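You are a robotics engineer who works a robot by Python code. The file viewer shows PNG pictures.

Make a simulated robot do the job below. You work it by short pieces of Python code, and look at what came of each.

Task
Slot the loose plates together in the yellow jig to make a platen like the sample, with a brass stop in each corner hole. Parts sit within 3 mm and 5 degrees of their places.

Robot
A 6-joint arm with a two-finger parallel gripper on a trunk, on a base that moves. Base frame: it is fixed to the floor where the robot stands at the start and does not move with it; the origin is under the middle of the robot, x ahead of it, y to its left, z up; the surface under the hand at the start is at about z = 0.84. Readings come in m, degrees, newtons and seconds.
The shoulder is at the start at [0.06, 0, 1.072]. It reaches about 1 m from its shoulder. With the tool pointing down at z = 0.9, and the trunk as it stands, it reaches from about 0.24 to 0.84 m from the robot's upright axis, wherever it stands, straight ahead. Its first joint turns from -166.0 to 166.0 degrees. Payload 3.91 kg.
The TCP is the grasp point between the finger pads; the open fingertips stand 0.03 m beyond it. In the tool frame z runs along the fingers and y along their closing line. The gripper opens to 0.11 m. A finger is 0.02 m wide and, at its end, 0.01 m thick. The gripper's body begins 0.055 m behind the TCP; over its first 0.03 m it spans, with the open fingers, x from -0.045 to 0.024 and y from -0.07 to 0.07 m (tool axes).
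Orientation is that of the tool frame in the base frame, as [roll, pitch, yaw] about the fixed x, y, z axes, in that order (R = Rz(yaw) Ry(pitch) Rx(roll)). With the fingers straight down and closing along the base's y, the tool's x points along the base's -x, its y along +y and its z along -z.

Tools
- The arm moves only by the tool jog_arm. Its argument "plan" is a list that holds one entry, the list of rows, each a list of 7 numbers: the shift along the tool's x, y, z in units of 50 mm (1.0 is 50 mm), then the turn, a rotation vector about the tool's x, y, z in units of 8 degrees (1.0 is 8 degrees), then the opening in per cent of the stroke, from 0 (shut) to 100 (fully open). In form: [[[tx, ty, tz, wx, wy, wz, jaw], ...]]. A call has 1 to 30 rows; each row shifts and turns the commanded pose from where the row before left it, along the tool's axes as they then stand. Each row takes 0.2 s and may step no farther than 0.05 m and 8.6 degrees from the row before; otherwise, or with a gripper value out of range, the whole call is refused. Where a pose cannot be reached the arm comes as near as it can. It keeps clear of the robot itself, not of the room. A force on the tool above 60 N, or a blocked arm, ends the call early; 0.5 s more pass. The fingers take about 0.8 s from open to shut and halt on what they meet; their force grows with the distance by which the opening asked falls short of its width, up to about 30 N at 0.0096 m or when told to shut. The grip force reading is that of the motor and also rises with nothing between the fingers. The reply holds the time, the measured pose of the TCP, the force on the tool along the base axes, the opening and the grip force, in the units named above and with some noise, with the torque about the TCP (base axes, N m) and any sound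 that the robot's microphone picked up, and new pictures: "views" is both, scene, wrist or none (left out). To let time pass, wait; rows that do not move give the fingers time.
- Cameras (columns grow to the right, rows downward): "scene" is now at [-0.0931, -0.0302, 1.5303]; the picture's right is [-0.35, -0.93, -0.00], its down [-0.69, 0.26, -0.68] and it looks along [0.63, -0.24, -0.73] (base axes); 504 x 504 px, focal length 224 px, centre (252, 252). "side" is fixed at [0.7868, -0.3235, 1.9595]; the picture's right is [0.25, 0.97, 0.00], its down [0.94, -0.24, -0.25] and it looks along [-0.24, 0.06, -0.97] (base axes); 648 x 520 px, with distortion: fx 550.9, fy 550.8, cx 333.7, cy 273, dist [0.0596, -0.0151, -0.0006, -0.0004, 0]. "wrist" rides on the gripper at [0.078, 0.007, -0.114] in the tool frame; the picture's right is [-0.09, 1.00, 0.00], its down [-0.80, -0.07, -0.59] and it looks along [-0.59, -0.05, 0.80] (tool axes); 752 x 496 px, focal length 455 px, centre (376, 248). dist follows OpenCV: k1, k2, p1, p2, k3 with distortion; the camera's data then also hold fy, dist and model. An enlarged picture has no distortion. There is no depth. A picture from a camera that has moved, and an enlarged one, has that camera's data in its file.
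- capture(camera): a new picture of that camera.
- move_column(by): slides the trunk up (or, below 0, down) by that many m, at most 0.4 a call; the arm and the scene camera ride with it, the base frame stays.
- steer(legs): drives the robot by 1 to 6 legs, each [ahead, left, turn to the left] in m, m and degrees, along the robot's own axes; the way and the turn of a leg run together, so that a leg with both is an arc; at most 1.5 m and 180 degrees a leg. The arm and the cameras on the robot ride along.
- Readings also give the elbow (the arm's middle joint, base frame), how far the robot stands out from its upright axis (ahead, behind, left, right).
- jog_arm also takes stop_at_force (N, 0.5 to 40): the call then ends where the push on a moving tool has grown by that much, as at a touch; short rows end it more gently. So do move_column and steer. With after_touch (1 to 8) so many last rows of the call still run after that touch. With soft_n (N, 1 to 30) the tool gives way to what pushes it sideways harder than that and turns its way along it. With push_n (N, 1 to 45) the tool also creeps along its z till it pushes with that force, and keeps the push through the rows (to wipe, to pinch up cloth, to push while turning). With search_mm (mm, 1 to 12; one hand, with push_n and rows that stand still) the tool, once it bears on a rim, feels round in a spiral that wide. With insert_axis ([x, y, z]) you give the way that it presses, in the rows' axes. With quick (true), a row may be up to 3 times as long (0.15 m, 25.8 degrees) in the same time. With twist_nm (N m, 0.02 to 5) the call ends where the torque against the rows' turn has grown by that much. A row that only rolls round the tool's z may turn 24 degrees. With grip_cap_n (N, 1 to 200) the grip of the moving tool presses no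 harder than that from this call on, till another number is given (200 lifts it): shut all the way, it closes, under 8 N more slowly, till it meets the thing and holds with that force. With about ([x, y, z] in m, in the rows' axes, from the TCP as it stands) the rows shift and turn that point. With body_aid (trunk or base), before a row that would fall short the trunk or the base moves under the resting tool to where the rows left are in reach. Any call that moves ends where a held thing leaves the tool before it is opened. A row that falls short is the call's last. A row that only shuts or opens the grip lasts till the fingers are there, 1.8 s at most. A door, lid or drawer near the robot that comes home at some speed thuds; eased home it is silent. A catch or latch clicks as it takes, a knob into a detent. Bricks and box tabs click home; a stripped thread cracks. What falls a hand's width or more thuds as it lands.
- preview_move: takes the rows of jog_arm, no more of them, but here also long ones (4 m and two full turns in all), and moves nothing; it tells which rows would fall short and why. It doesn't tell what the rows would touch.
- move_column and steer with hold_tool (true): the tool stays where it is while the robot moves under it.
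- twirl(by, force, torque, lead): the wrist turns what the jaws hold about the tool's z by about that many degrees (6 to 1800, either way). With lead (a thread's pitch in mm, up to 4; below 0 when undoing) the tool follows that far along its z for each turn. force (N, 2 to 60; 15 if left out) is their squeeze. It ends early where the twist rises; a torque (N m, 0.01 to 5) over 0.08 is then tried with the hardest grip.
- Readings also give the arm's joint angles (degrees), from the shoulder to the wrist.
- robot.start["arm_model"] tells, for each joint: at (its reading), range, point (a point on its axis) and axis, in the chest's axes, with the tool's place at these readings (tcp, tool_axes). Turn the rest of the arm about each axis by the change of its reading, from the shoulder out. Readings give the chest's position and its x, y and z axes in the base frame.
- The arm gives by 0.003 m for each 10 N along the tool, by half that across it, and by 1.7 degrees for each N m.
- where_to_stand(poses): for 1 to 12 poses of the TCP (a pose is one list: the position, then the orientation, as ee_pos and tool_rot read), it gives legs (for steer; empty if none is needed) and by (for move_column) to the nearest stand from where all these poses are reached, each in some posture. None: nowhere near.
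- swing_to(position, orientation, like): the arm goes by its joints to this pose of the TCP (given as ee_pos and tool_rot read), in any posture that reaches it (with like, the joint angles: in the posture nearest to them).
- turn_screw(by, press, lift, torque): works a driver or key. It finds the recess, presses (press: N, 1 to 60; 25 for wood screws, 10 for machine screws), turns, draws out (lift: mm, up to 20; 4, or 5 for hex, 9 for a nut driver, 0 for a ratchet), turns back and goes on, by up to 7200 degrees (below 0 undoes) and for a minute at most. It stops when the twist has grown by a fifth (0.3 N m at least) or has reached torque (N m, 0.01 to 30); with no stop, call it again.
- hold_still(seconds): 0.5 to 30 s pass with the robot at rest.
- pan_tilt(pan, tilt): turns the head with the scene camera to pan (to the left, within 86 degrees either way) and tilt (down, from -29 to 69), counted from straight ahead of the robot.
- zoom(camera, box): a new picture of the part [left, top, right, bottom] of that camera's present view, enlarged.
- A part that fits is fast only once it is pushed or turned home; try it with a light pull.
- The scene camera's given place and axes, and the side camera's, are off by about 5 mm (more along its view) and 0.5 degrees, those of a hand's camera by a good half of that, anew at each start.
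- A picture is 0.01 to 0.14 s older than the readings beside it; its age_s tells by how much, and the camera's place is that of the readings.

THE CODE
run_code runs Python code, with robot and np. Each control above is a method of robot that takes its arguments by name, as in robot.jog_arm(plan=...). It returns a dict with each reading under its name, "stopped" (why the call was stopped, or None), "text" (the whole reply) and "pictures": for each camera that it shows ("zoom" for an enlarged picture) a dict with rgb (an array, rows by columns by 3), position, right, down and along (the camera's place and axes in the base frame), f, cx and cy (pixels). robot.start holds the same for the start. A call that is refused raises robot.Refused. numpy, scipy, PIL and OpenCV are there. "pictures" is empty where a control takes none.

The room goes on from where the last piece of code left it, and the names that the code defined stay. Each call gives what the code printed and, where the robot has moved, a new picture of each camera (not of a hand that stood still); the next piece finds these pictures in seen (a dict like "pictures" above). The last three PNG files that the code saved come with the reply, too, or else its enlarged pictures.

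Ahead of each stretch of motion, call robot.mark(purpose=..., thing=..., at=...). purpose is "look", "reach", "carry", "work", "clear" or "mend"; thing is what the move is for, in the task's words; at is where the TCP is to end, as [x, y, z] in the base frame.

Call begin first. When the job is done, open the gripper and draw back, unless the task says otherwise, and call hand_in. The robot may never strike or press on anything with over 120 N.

Request:
begin()

```text
The code runs in /workdir/runs/start0.
time: 0.0
ee_pos: [0.3151, -0.3062, 1.174]
tool_rot: [180.0, 0.0, -180.0]
force: [0.9, -0.9, -0.4]
ft_torque: [0.01, -0.01, -0.02]
finger_gap: 0.1099
grip_force: 0.1
joint angles: [40.7, 13.2, 0.0, 88.8, 0.0, 78.0, -40.7]
elbow: [0.0961, -0.0332, 1.5039]
trunk travel left (down, up): [-0.487, 0.053]
robot x, y, heading: [-0.0001, -0.0026, 0.1]
stands out: [0.409, 0.28, 0.28, 0.375]
chest position: [-0.0005, -0.0, 1.072]
chest axes: [[1.0, 0.0, -0.0002], [0.0, 1.0, 0.0007], [0.0002, -0.0007, 1.0]]
head pan, tilt: [-20.8, 47.2]
at 0 s; pictures: scene, wrist, side
```

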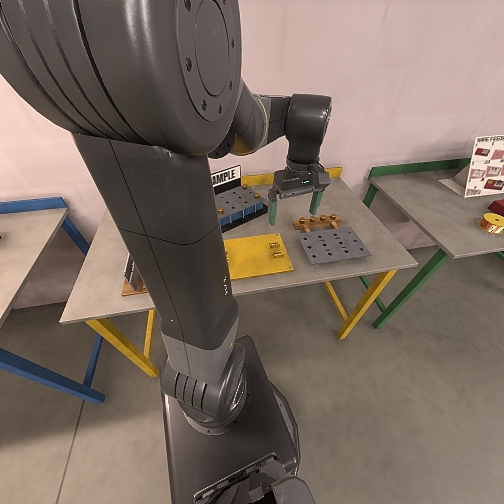

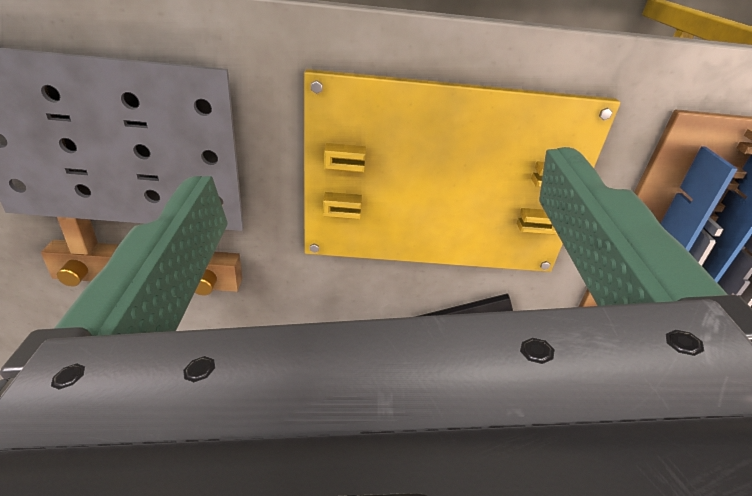

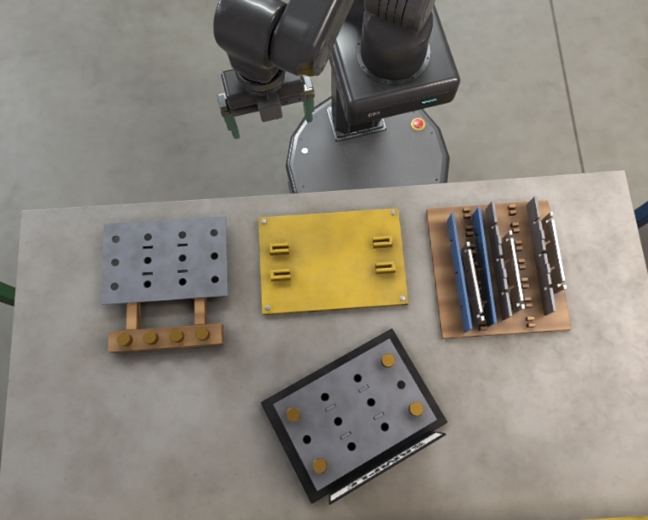

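```python
from PIL import Image
import cv2
def sv(p,name):
    Image.fromarray(p['rgb']).save(name)
print(robot.start.keys())
print(robot.start['arm_model'])
for k,v in robot.start['pictures'].items():
    print(k,{a:b for a,b in v.items() if a!='rgb'})
Z={}
for n,b in dict(rack=[420,185,580,345],sample=[255,320,455,510],jig=[250,190,420,330]).items():
    r=robot.zoom(camera='side',box=b)
    Z[n]=r['pictures']['zoom']; sv(Z[n],n+'.png'); print(Z[n]['rgb'].shape)
print(r['text'])
```

```text
dict_keys(['stopped', 'text', 'time', 'ee_pos', 'tool_rot', 'force', 'ft_torque', 'finger_gap', 'grip_force', 'joint angles', 'elbow', 'trunk travel left (down, up)', 'robot x, y, heading', 'stands out', 'chest position', 'chest axes', 'head pan, tilt', 'pictures', 'arm_model'])
{'at': [40.66, 13.24, 0.0, 88.75, 0.0, 78.01, -40.66], 'range': [[-164.0, 164.0], [-84.0, 118.0], [0.0, 0.0], [2.0, 152.0], [-164.0, 164.0], [-115.0, 115.0], [-172.0, 172.0]], 'point': [[0.0598, 0.0007, -0.1799], [0.0598, 0.0008, 0.0001], [0.0821, -0.0184, 0.1257], [0.0974, -0.0313, 0.4302], [0.1751, -0.098, 0.3574], [0.3143, -0.3035, 0.3067], [0.3143, -0.3035, 0.2367]], 'axis': [[0.0002, -0.0007, -1.0], [0.6516, 0.7586, -0.0004], [0.0, 0.0, 0.0], [0.6516, 0.7586, -0.0004], [0.7421, -0.6375, -0.2071], [0.6516, 0.7586, -0.0005], [0.0002, -0.0008, -1.0]], 'slides': [False, False, False, False, False, False, False], 'tcp': [0.3143, -0.3036, 0.1017], 'tool_axes': [[-1.0, 0.0, -0.0002], [0.0, 1.0, -0.0008], [0.0002, -0.0008, -1.0]]}
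scene {'position': array([-0.0931, -0.0302,  1.5303]), 'right': array([-3.550e-01, -9.349e-01, -6.000e-04]), 'down': array([-0.6866,  0.2612, -0.6785]), 'along': array([ 0.6345, -0.2404, -0.7346]), 'f': 223.9, 'cx': 252.0, 'cy': 252.0, 'age_s': 0.124}
wrist {'position': array([ 0.2372, -0.2969,  1.2872]), 'right': array([8.740e-02, 9.962e-01, 6.000e-04]), 'down': array([ 0.8017, -0.0706,  0.5935]), 'along': array([ 0.5913, -0.0513, -0.8049]), 'f': 455.2, 'cx': 376.0, 'cy': 248.0, 'age_s': 0.124}
side {'position': array([ 0.7868, -0.3235,  1.9595]), 'right': array([0.246 , 0.9693, 0.    ]), 'down': array([ 0.9388, -0.2383, -0.2487]), 'along': array([-0.2411,  0.0612, -0.9686]), 'f': 550.9, 'cx': 333.7, 'cy': 273.0, 'fy': 550.8, 'dist': array([ 0.0596, -0.0151, -0.0006, -0.0004,  0.    ]), 'model': 'radial', 'age_s': 0.111}
(520, 648, 3)
(520, 648, 3)
(520, 648, 3)
3.71 times; it has an f, cx and cy of its own
at 0 s; pictures: rack.png, sample.png, jig.png
```

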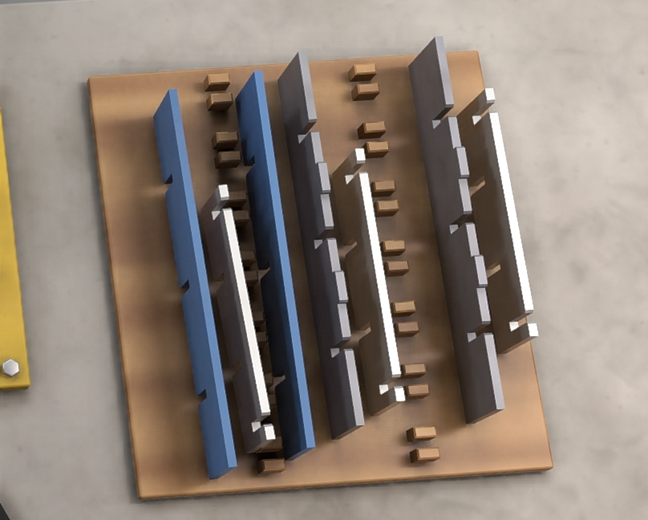

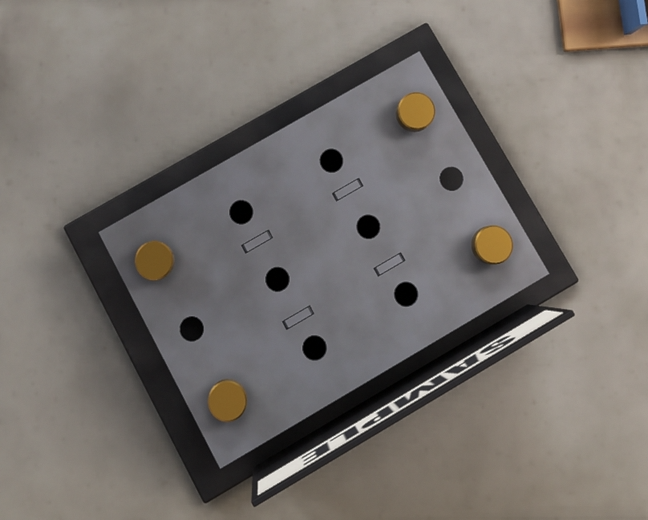

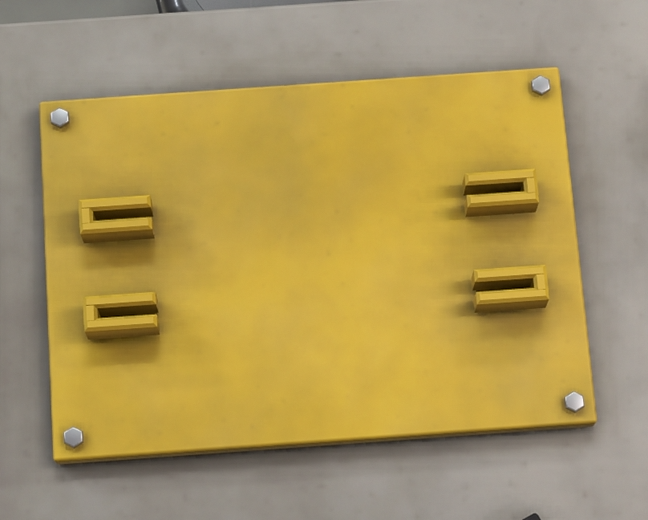

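```python
for n,(c,b) in dict(top=('side',[85,205,245,365]),sample_s=('scene',[195,160,279,244]),rack_w=('wrist',[600,90,752,310])).items():
    r=robot.zoom(camera=c,box=b)
    Z[n]=r['pictures']['zoom']; sv(Z[n],n+'.png'); print(Z[n]['rgb'].shape, r['text'])
```

```text
(520, 648, 3) 3.26 times; it has an f, cx and cy of its own
(504, 504, 3) 6.00 times; it has an f, cx and cy of its own
(496, 752, 3) 2.25 times; it has an f, cx and cy of its own
at 0 s; pictures: top.png, sample_s.png, rack_w.png
```

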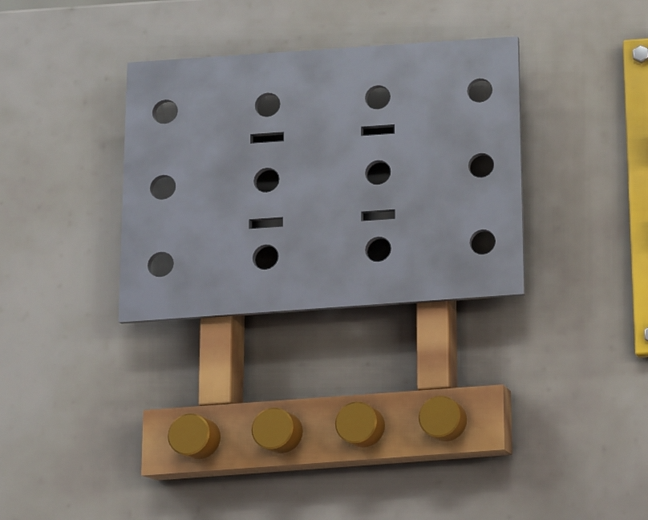

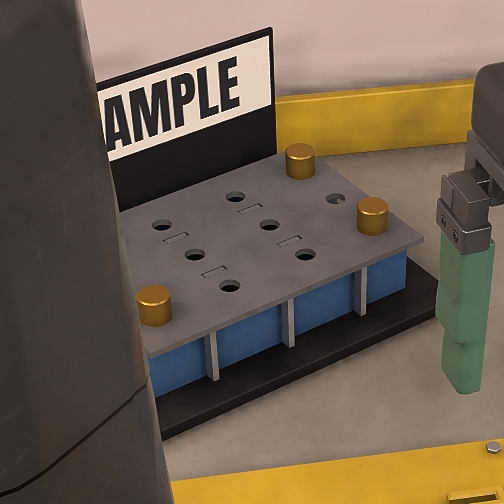

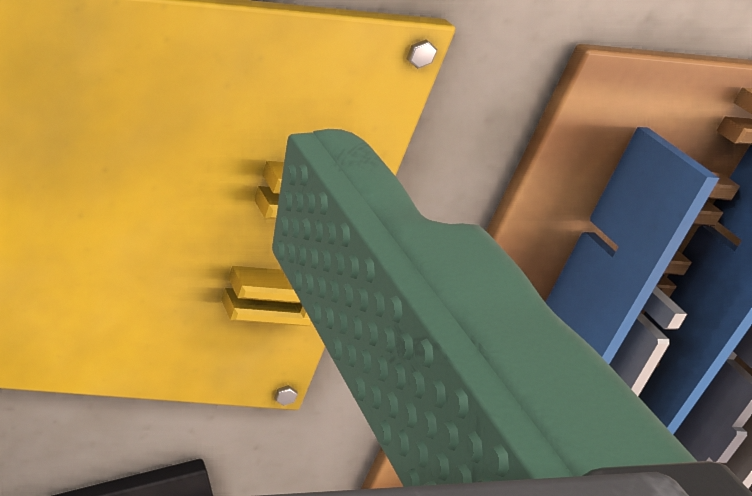

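```python
def ray(p,u,v):
    d=np.array(p['along'])+np.array(p['right'])*(u-p['cx'])/p['f']+np.array(p['down'])*(v-p['cy'])/p.get('fy',p['f'])
    return np.array(p['position']),d/np.linalg.norm(d)
def onz(p,u,v,z):
    o,d=ray(p,u,v); return o+d*(z-o[2])/d[2]
def proj(p,X):
    X=np.atleast_2d(X)-np.array(p['position'])
    z=X@p['along']
    return np.stack([p['cx']+p['f']*(X@p['right'])/z,p['cy']+p.get('fy',p['f'])*(X@p['down'])/z],1)
def tri(*obs):
    A=np.zeros((3,3));b=np.zeros(3);rs=[]
    for p,u,v in obs:
        o,d=ray(p,u,v);M=np.eye(3)-np.outer(d,d);A+=M;b+=M@o;rs.append((o,M))
    X=np.linalg.solve(A,b)
    return X,[float(np.linalg.norm(M@(X-o))) for o,M in rs]
np.set_printoptions(precision=4,suppress=True,linewidth=150)
for n,(c,b) in dict(r1=('side',[435,190,543,277]),r2=('side',[445,255,553,342]),r3=('side',[490,190,598,320])).items():
    r=robot.zoom(camera=c,box=b)
    Z[n]=r['pictures']['zoom']; 
    Image.fromarray(Z[n]['rgb']).resize((1296,1040),Image.LANCZOS).save(n+'.png'); print({a:b for a,b in Z[n].items() if a!='rgb'})
```

```text
{'position': array([ 0.7868, -0.3235,  1.9595]), 'right': array([0.246 , 0.9693, 0.    ]), 'down': array([ 0.9388, -0.2383, -0.2487]), 'along': array([-0.2411,  0.0612, -0.9686]), 'f': 3299.7, 'cx': -600.5, 'cy': 495.5, 'age_s': 0.111}
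{'position': array([ 0.7868, -0.3235,  1.9595]), 'right': array([0.246 , 0.9693, 0.    ]), 'down': array([ 0.9388, -0.2383, -0.2487]), 'along': array([-0.2411,  0.0612, -0.9686]), 'f': 3299.7, 'cx': -659.9, 'cy': 107.5, 'age_s': 0.111}
{'position': array([ 0.7868, -0.3235,  1.9595]), 'right': array([0.246 , 0.9693, 0.    ]), 'down': array([ 0.9388, -0.2383, -0.2487]), 'along': array([-0.2411,  0.0612, -0.9686]), 'f': 2214.0, 'cx': -513.0, 'cy': 331.4, 'age_s': 0.111}
at 0 s; pictures: r1.png, r2.png, r3.png
```

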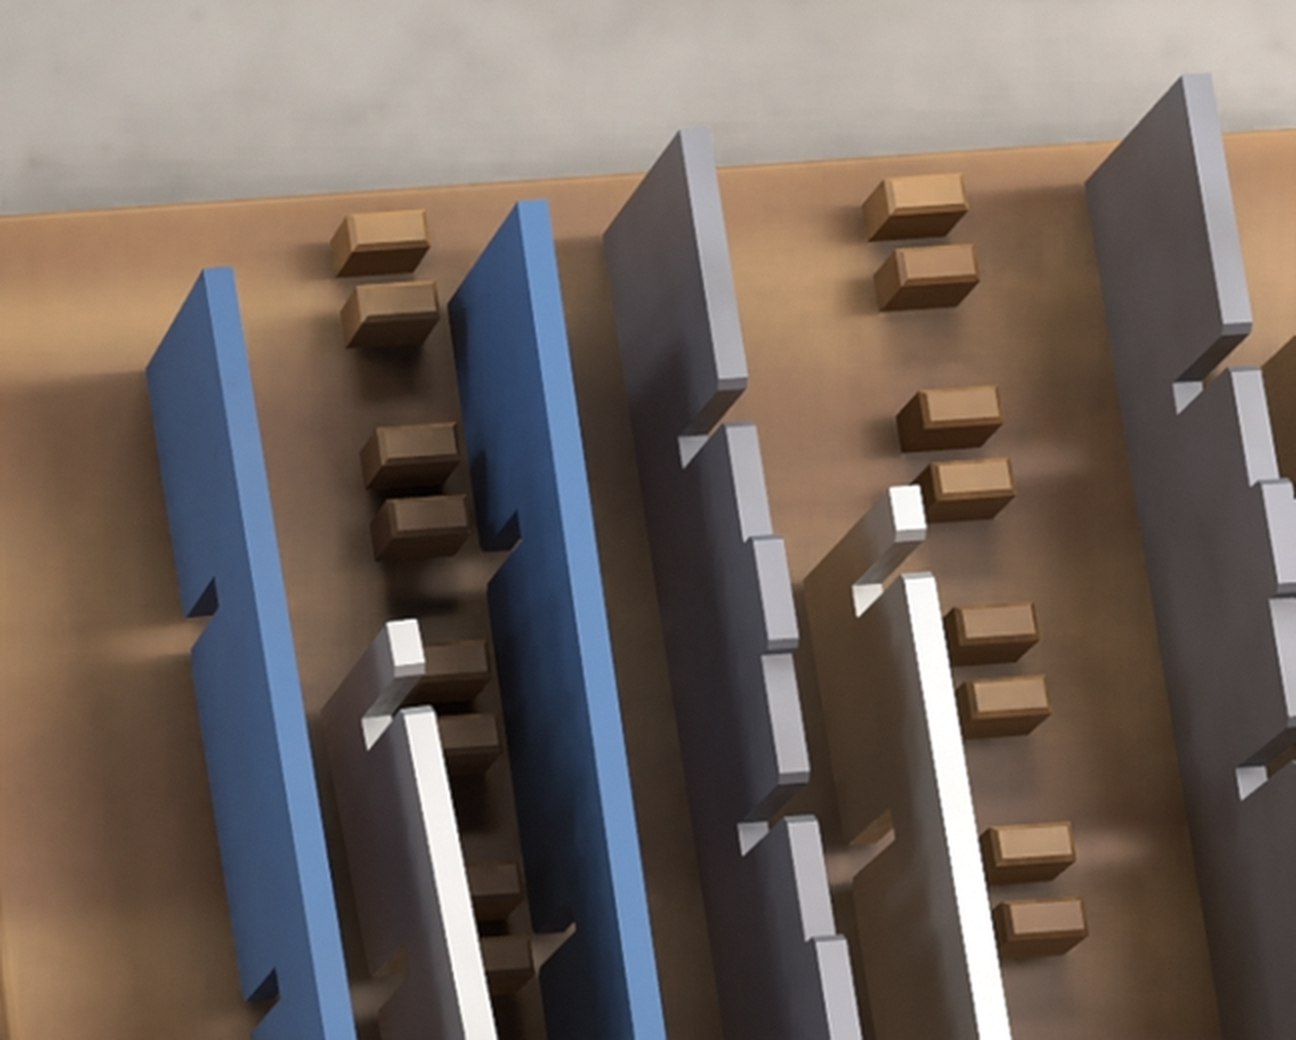

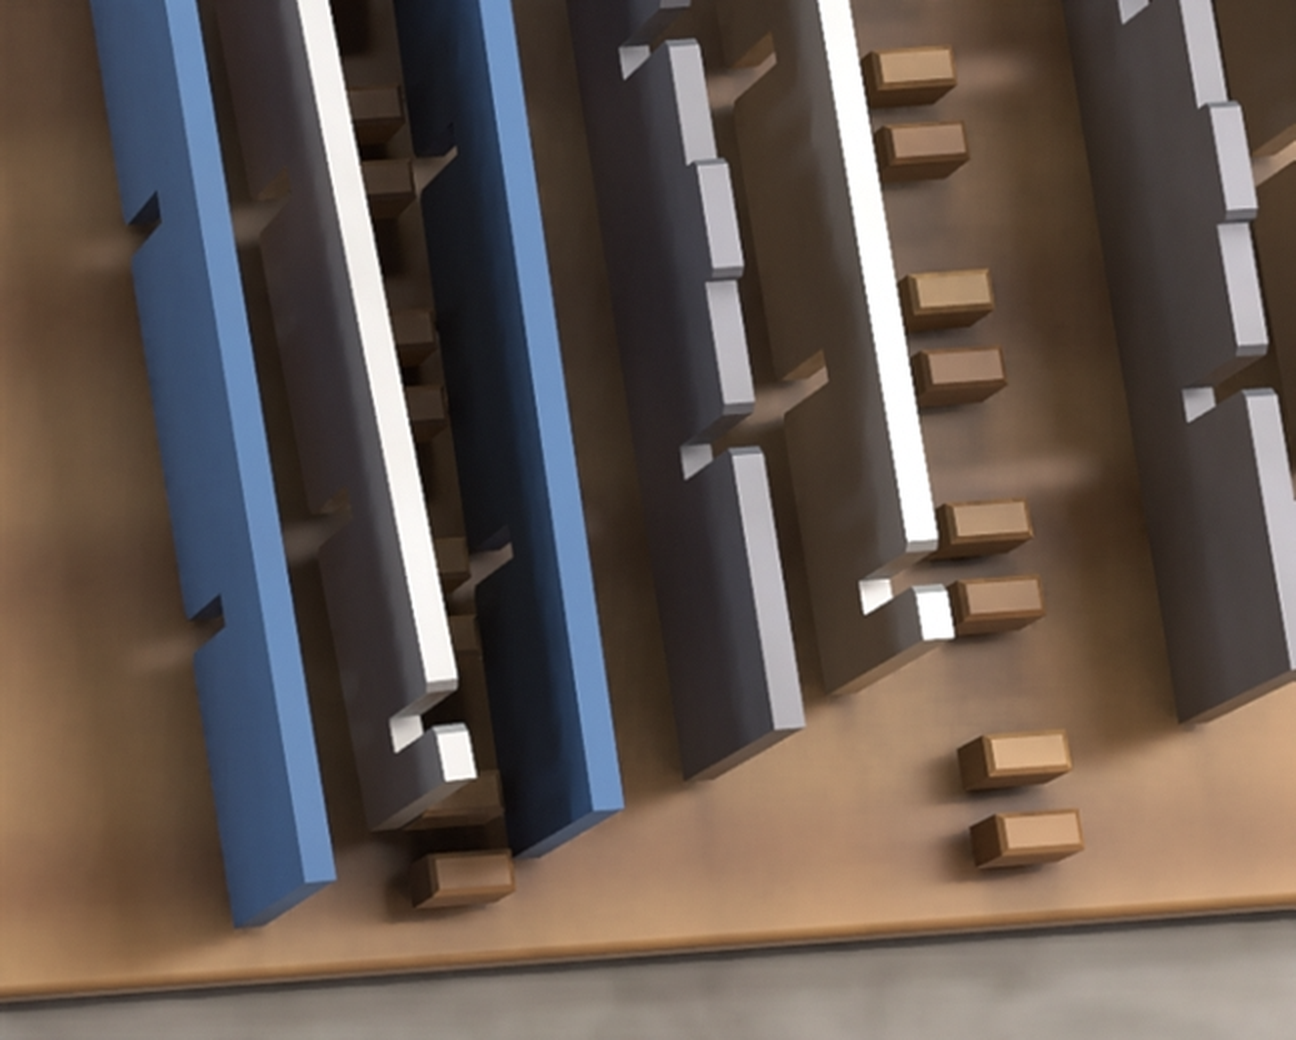

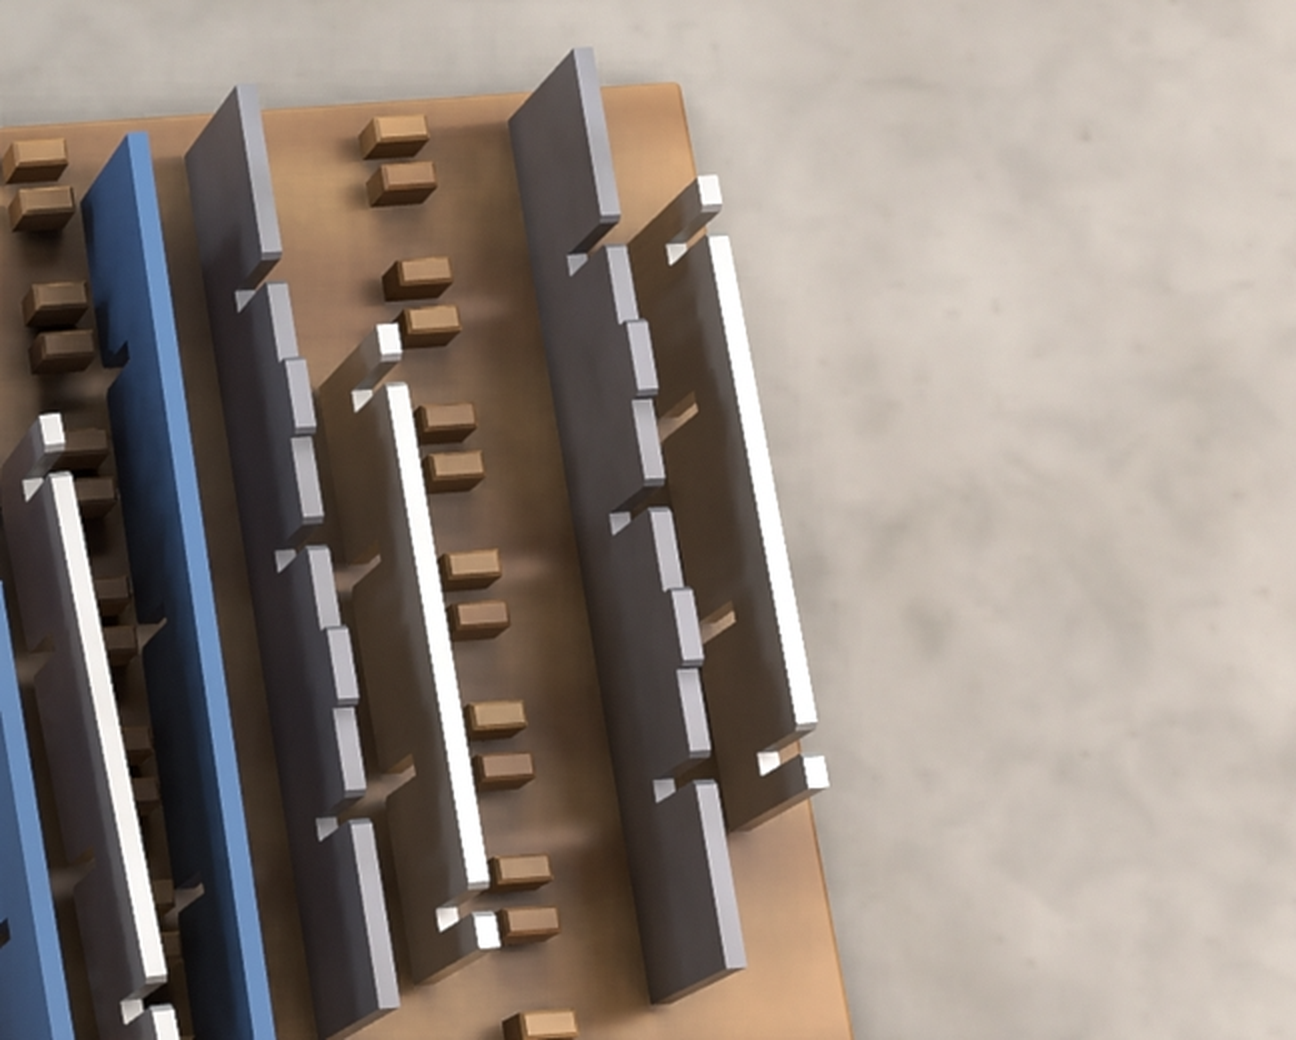

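```python
def zm(n,c,b,s=2):
    r=robot.zoom(camera=c,box=b)
    p=r['pictures']['zoom']; Z[n]=p
    h,w=p['rgb'].shape[:2]
    Image.fromarray(p['rgb']).resize((int(w*s),int(h*s)),Image.LANCZOS).save(n+'.png')
    return p
zm('j1','side',[250,205,358,320]);zm('j2','side',[320,200,428,315]);zm('jw','wrist',[290,50,630,280])
```

```text
at 0 s; pictures: j1.png, j2.png, jw.png
```

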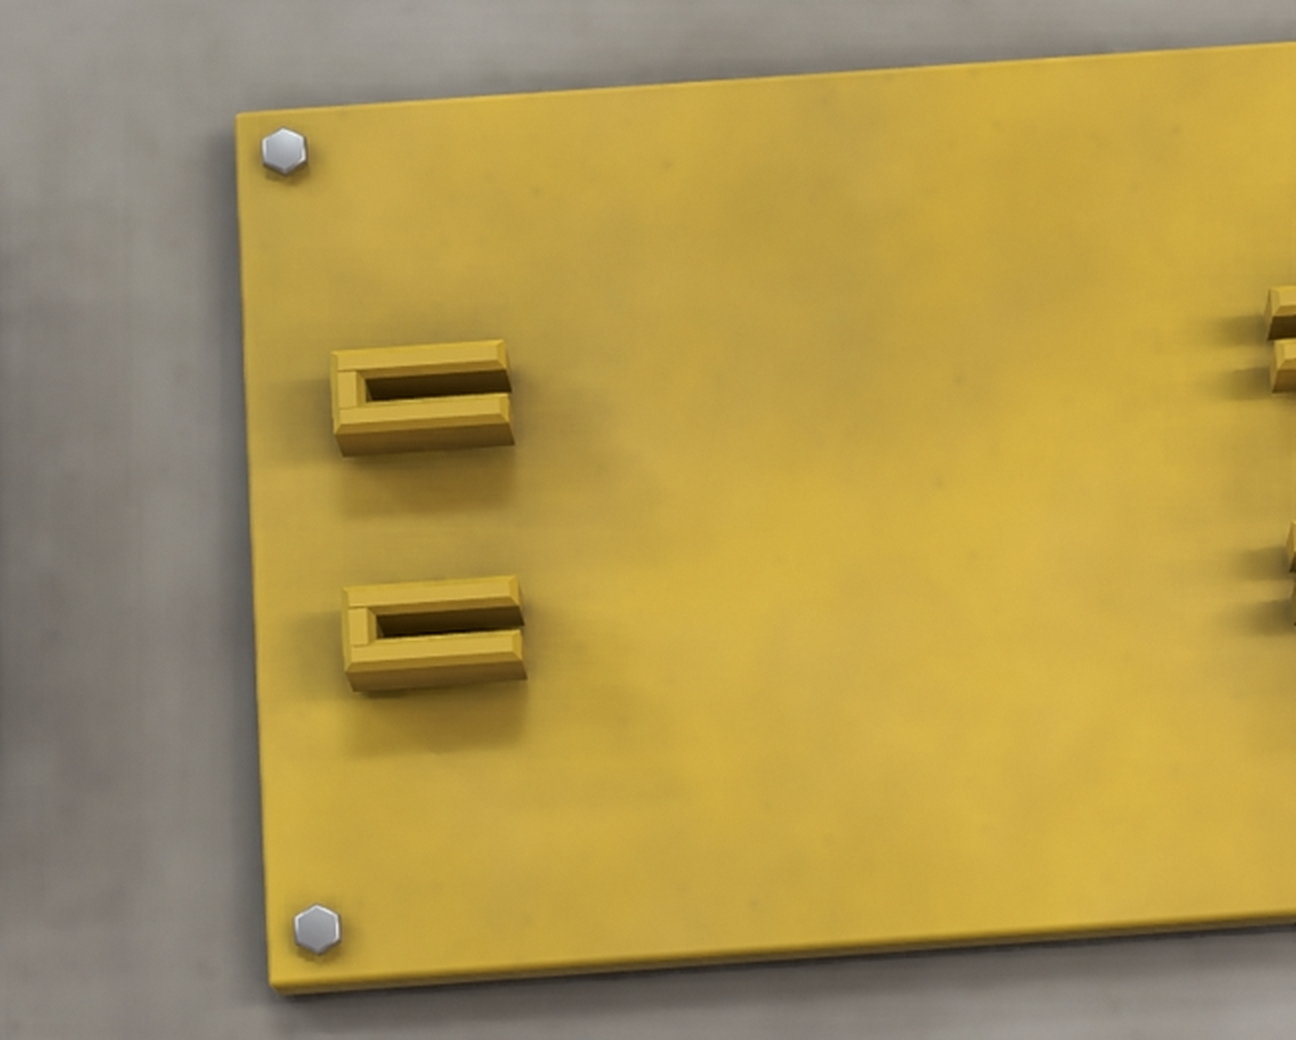

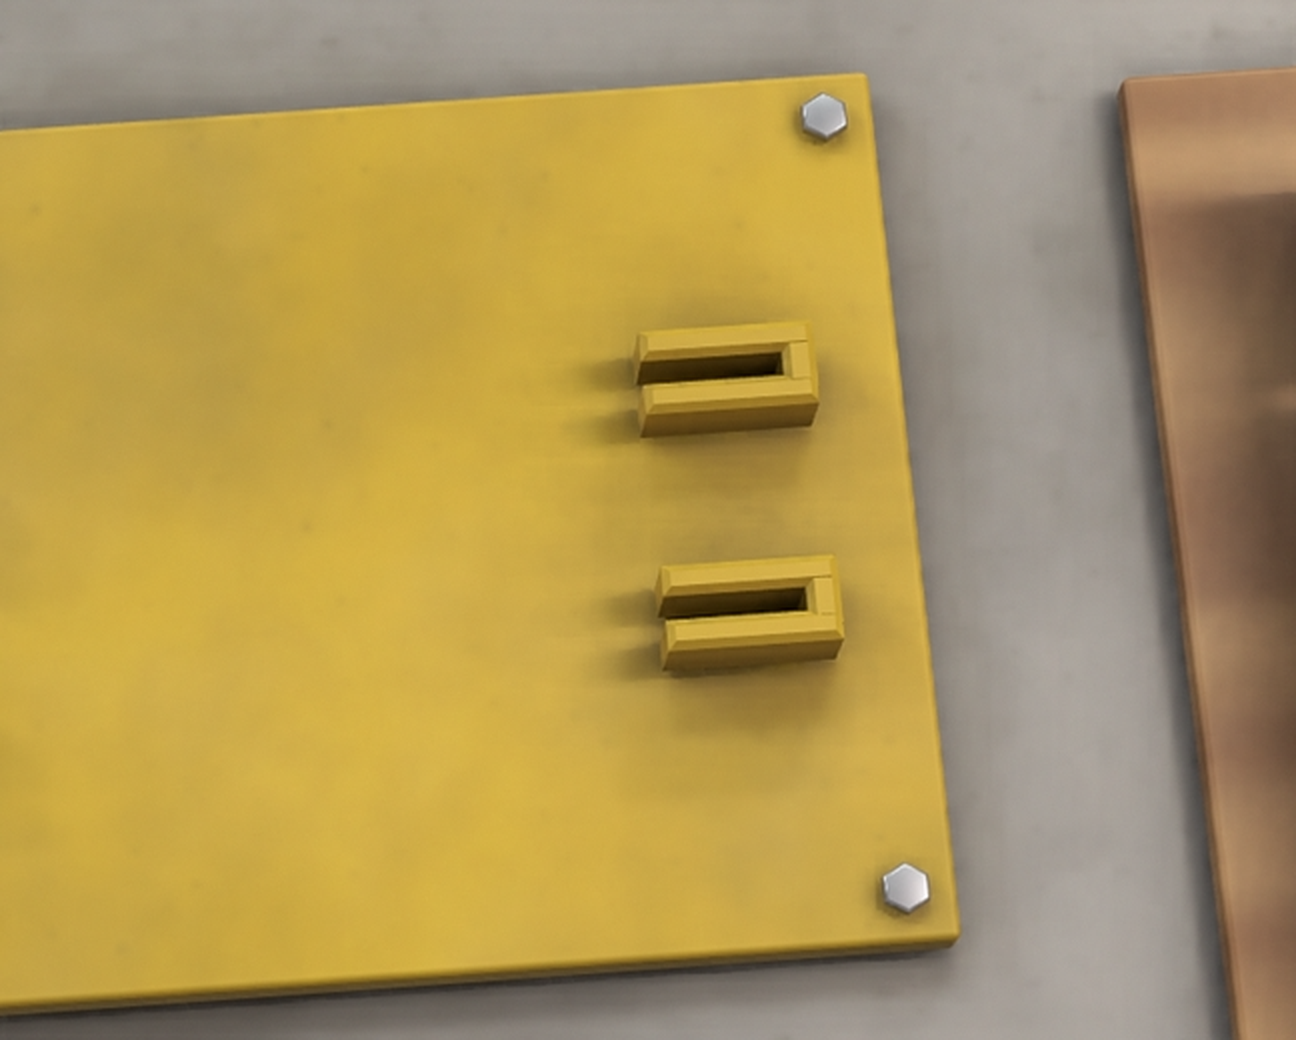

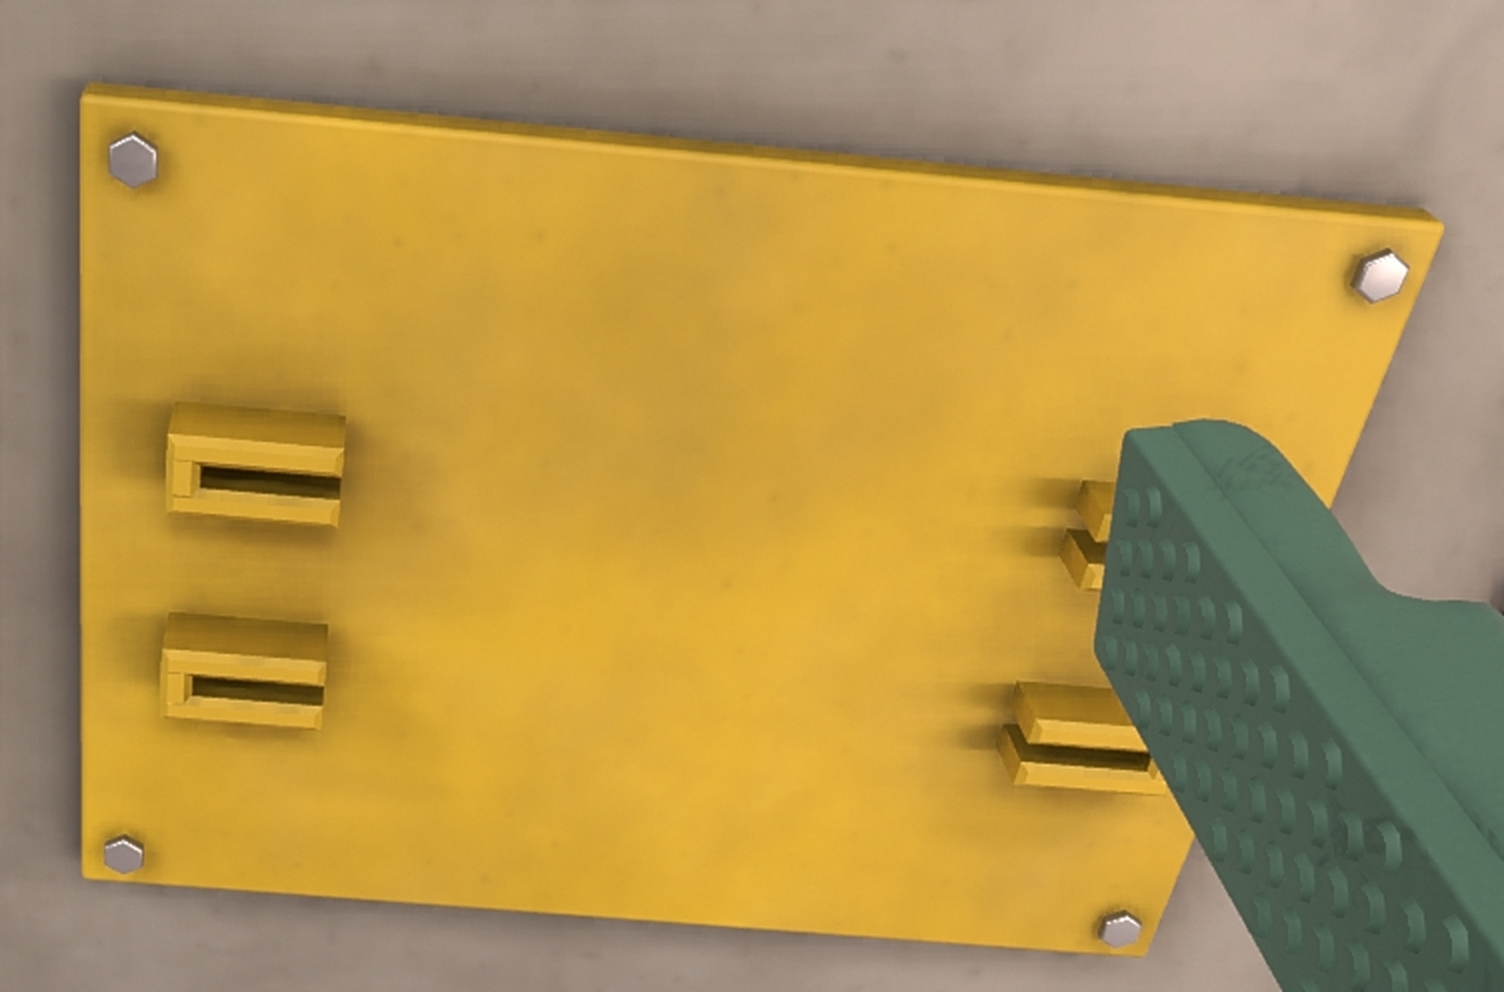

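```python
def o2(n,u,v,s=2): return (Z[n],(u+.5)/s-.5,(v+.5)/s-.5)
B=[]
for a,b in [(('j1',284,150),('jw',133,161)),(('j2',824,115),('jw',1382,277)),(('j2',906,886),('jw',1121,931)),(('j1',317,928),('jw',123,856)),
            (('j1',367,390),('jw',200,477)),(('j1',378,627),('jw',192,688)),(('j2',806,600),('jw',1149,762))]:
    X,e=tri(o2(*a),o2(*b));B.append(X);print(X,e)
B=np.array(B)
for i,j in [(0,1),(3,2),(0,3),(1,2),(4,5),(5,6)]:
    d=B[j]-B[i];print(i,j,np.linalg.norm(d),np.degrees(np.arctan2(d[1],d[0])))
zm('tw','wrist',[0,40,260,300]);zm('ts','scene',[285,195,375,280]);zm('rs','scene',[100,230,184,314])
```

```text
[ 0.3648 -0.3673  0.8495] [0.0027222720512758546, 0.0027222720512756838]
[ 0.4136 -0.0942  0.8574] [0.004584902064144212, 0.004584902064144146]
[ 0.5971 -0.1271  0.858 ] [0.003964349271363828, 0.0039643492713638635]
[ 0.5495 -0.4001  0.8537] [0.002476615451948121, 0.0024766154519480048]
[ 0.4329 -0.3608  0.8672] [0.0025518712174536656, 0.0025518712174536257]
[ 0.4886 -0.3707  0.8689] [0.0024489728064457793, 0.002448972806445775]
[ 0.5304 -0.1331  0.872 ] [0.00410529597856145, 0.004105295978561515]
0 1 0.2775463735990196 79.87166858111325
3 2 0.2771862975253423 80.10554817184081
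0 3 0.1876109927042808 -10.080127229104837
1 2 0.18643356802535932 -10.167052956733894
4 5 0.056631968646983125 -10.07318166319466
5 6 0.24125966924088738 80.02832746137773
at 0 s; pictures: tw.png, ts.png, rs.png
```

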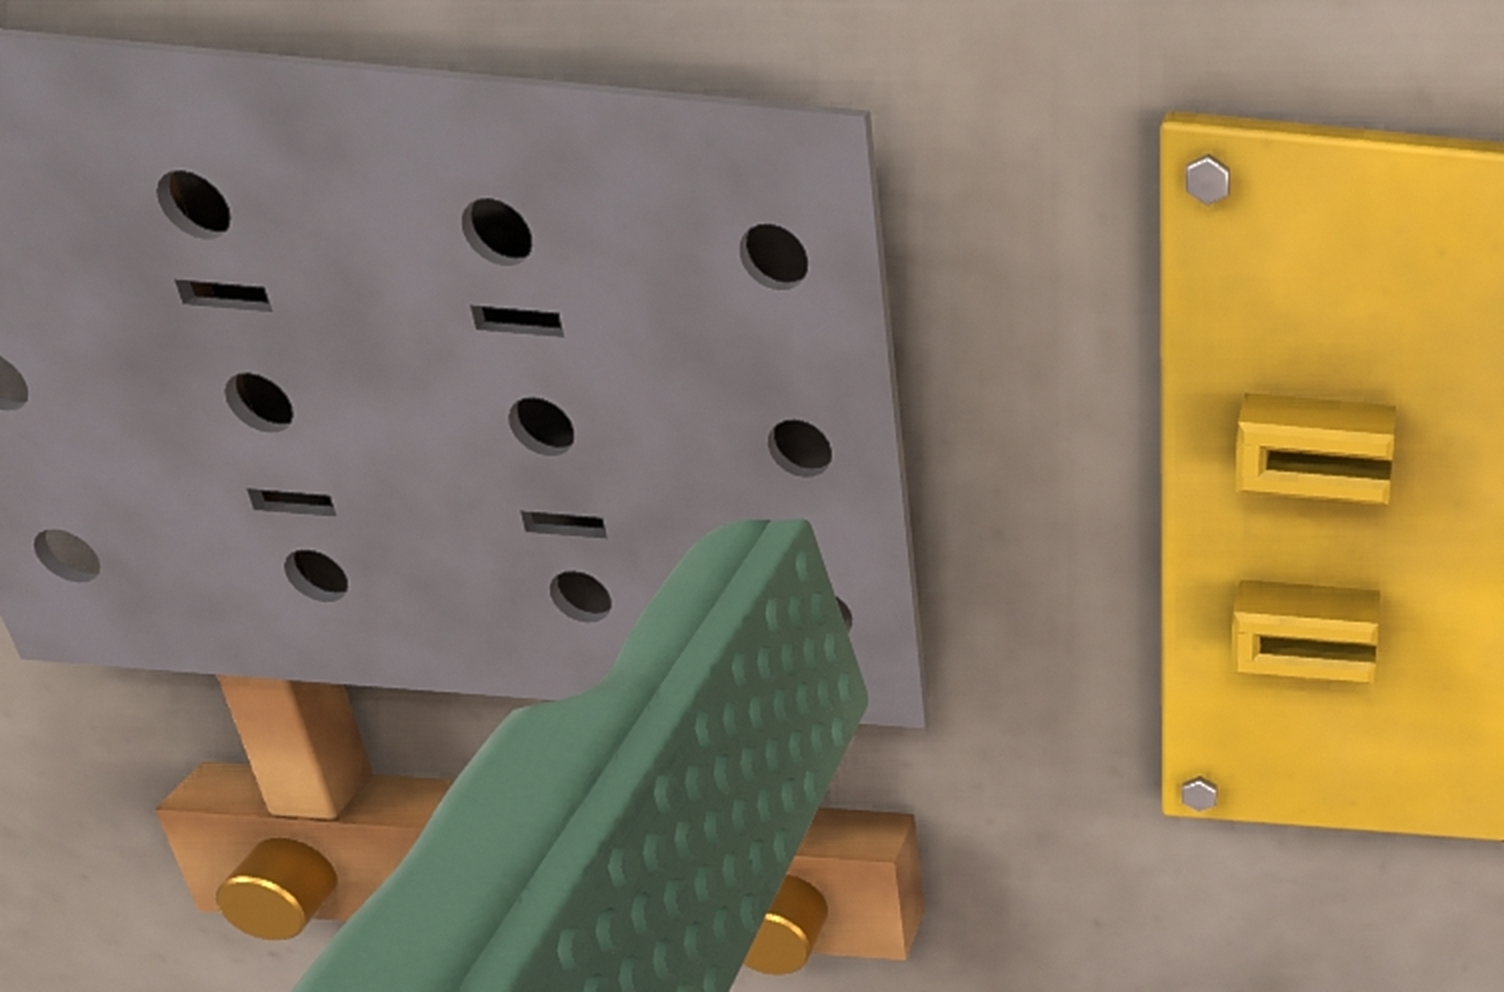

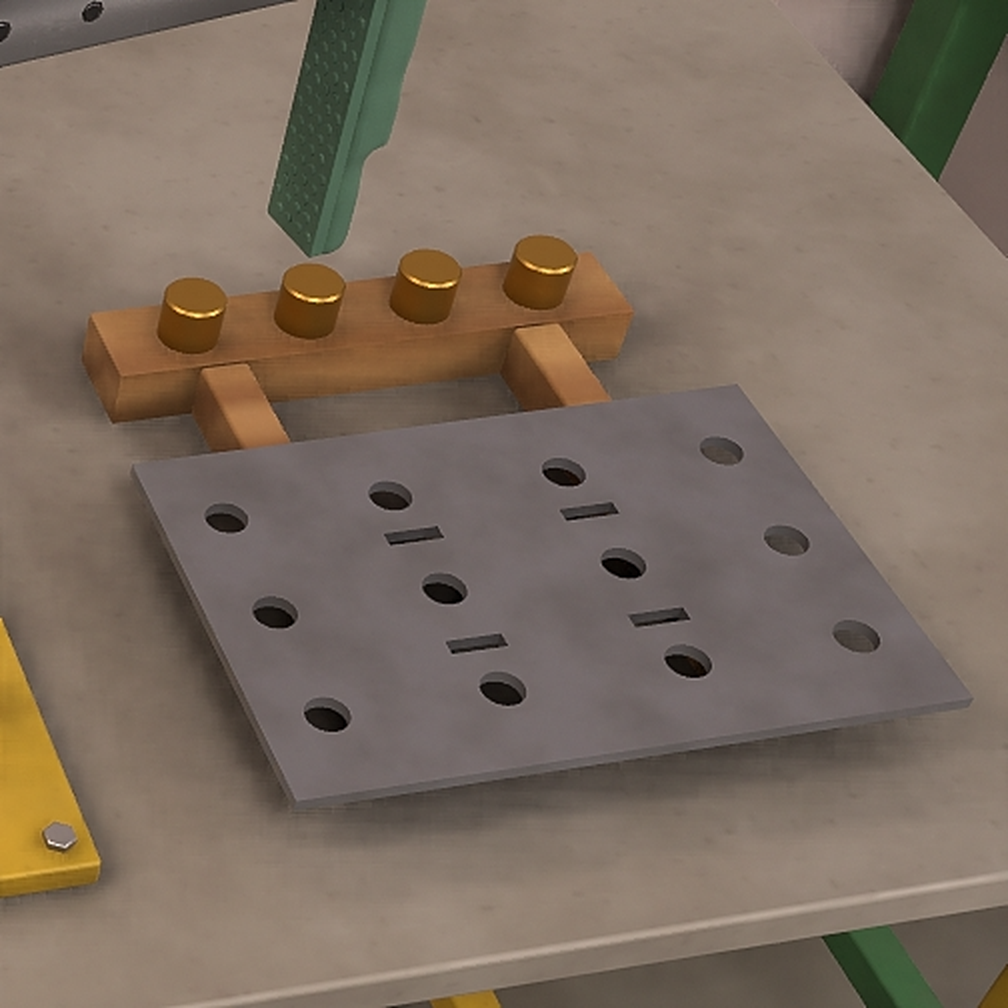

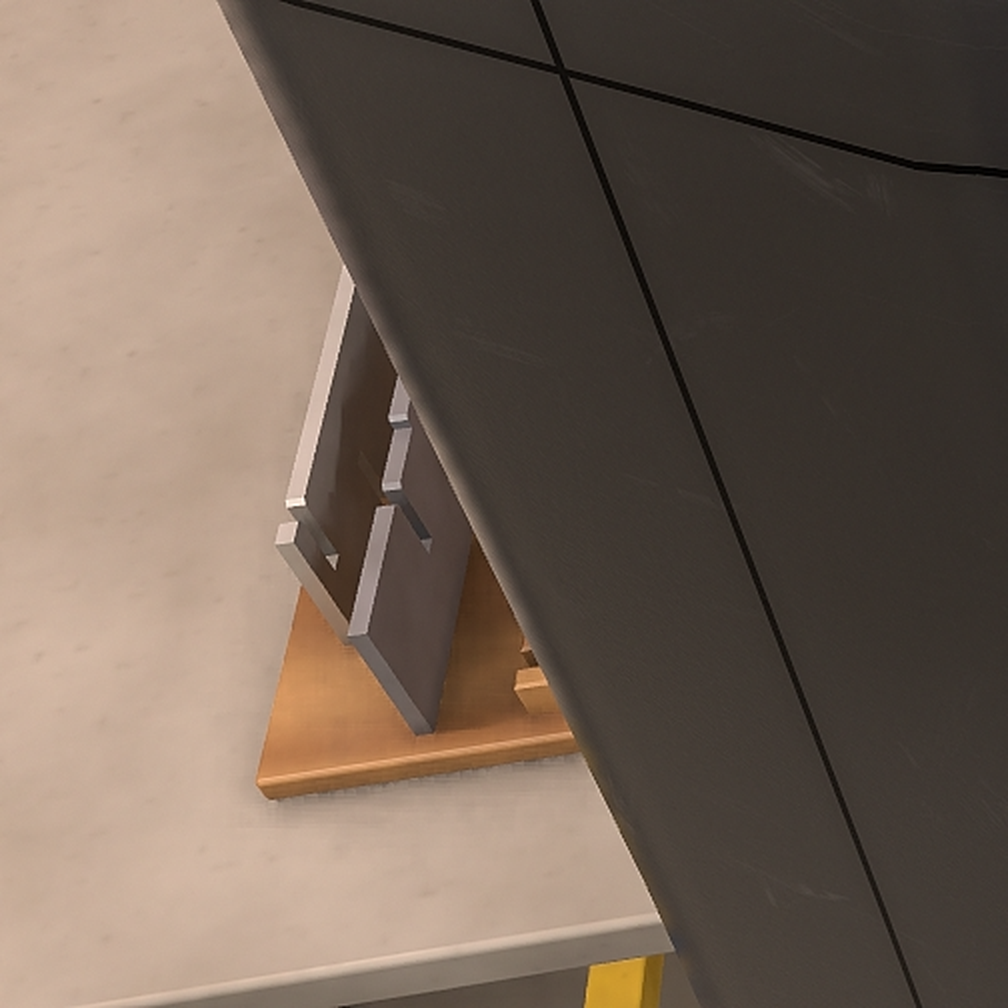

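```python
for i in range(5):
    r=robot.capture(camera='wrist'); p=r['pictures']['wrist']
    print([k for k in r.keys()], p['position'],p['right'],p['along'])
print(r['text'])
zm('gs','scene',[255,140,345,235]);zm('gd','side',[200,40,330,150])
print([m for m in dir(robot) if not m.startswith('_')])
```

```text
['stopped', 'text', 'taken', 'pictures'] [ 0.2372 -0.2969  1.2872] [0.0874 0.9962 0.0006] [ 0.5913 -0.0513 -0.8049]
['stopped', 'text', 'taken', 'pictures'] [ 0.2372 -0.2969  1.2872] [0.0874 0.9962 0.0006] [ 0.5913 -0.0513 -0.8049]
['stopped', 'text', 'taken', 'pictures'] [ 0.2372 -0.2969  1.2872] [0.0874 0.9962 0.0006] [ 0.5913 -0.0513 -0.8049]
['stopped', 'text', 'taken', 'pictures'] [ 0.2372 -0.2969  1.2872] [0.0874 0.9962 0.0006] [ 0.5913 -0.0513 -0.8049]
['stopped', 'text', 'taken', 'pictures'] [ 0.2372 -0.2969  1.2872] [0.0874 0.9962 0.0006] [ 0.5913 -0.0513 -0.8049]
taken
['Refused', 'start']
at 0 s; pictures: gs.png, gd.png
```

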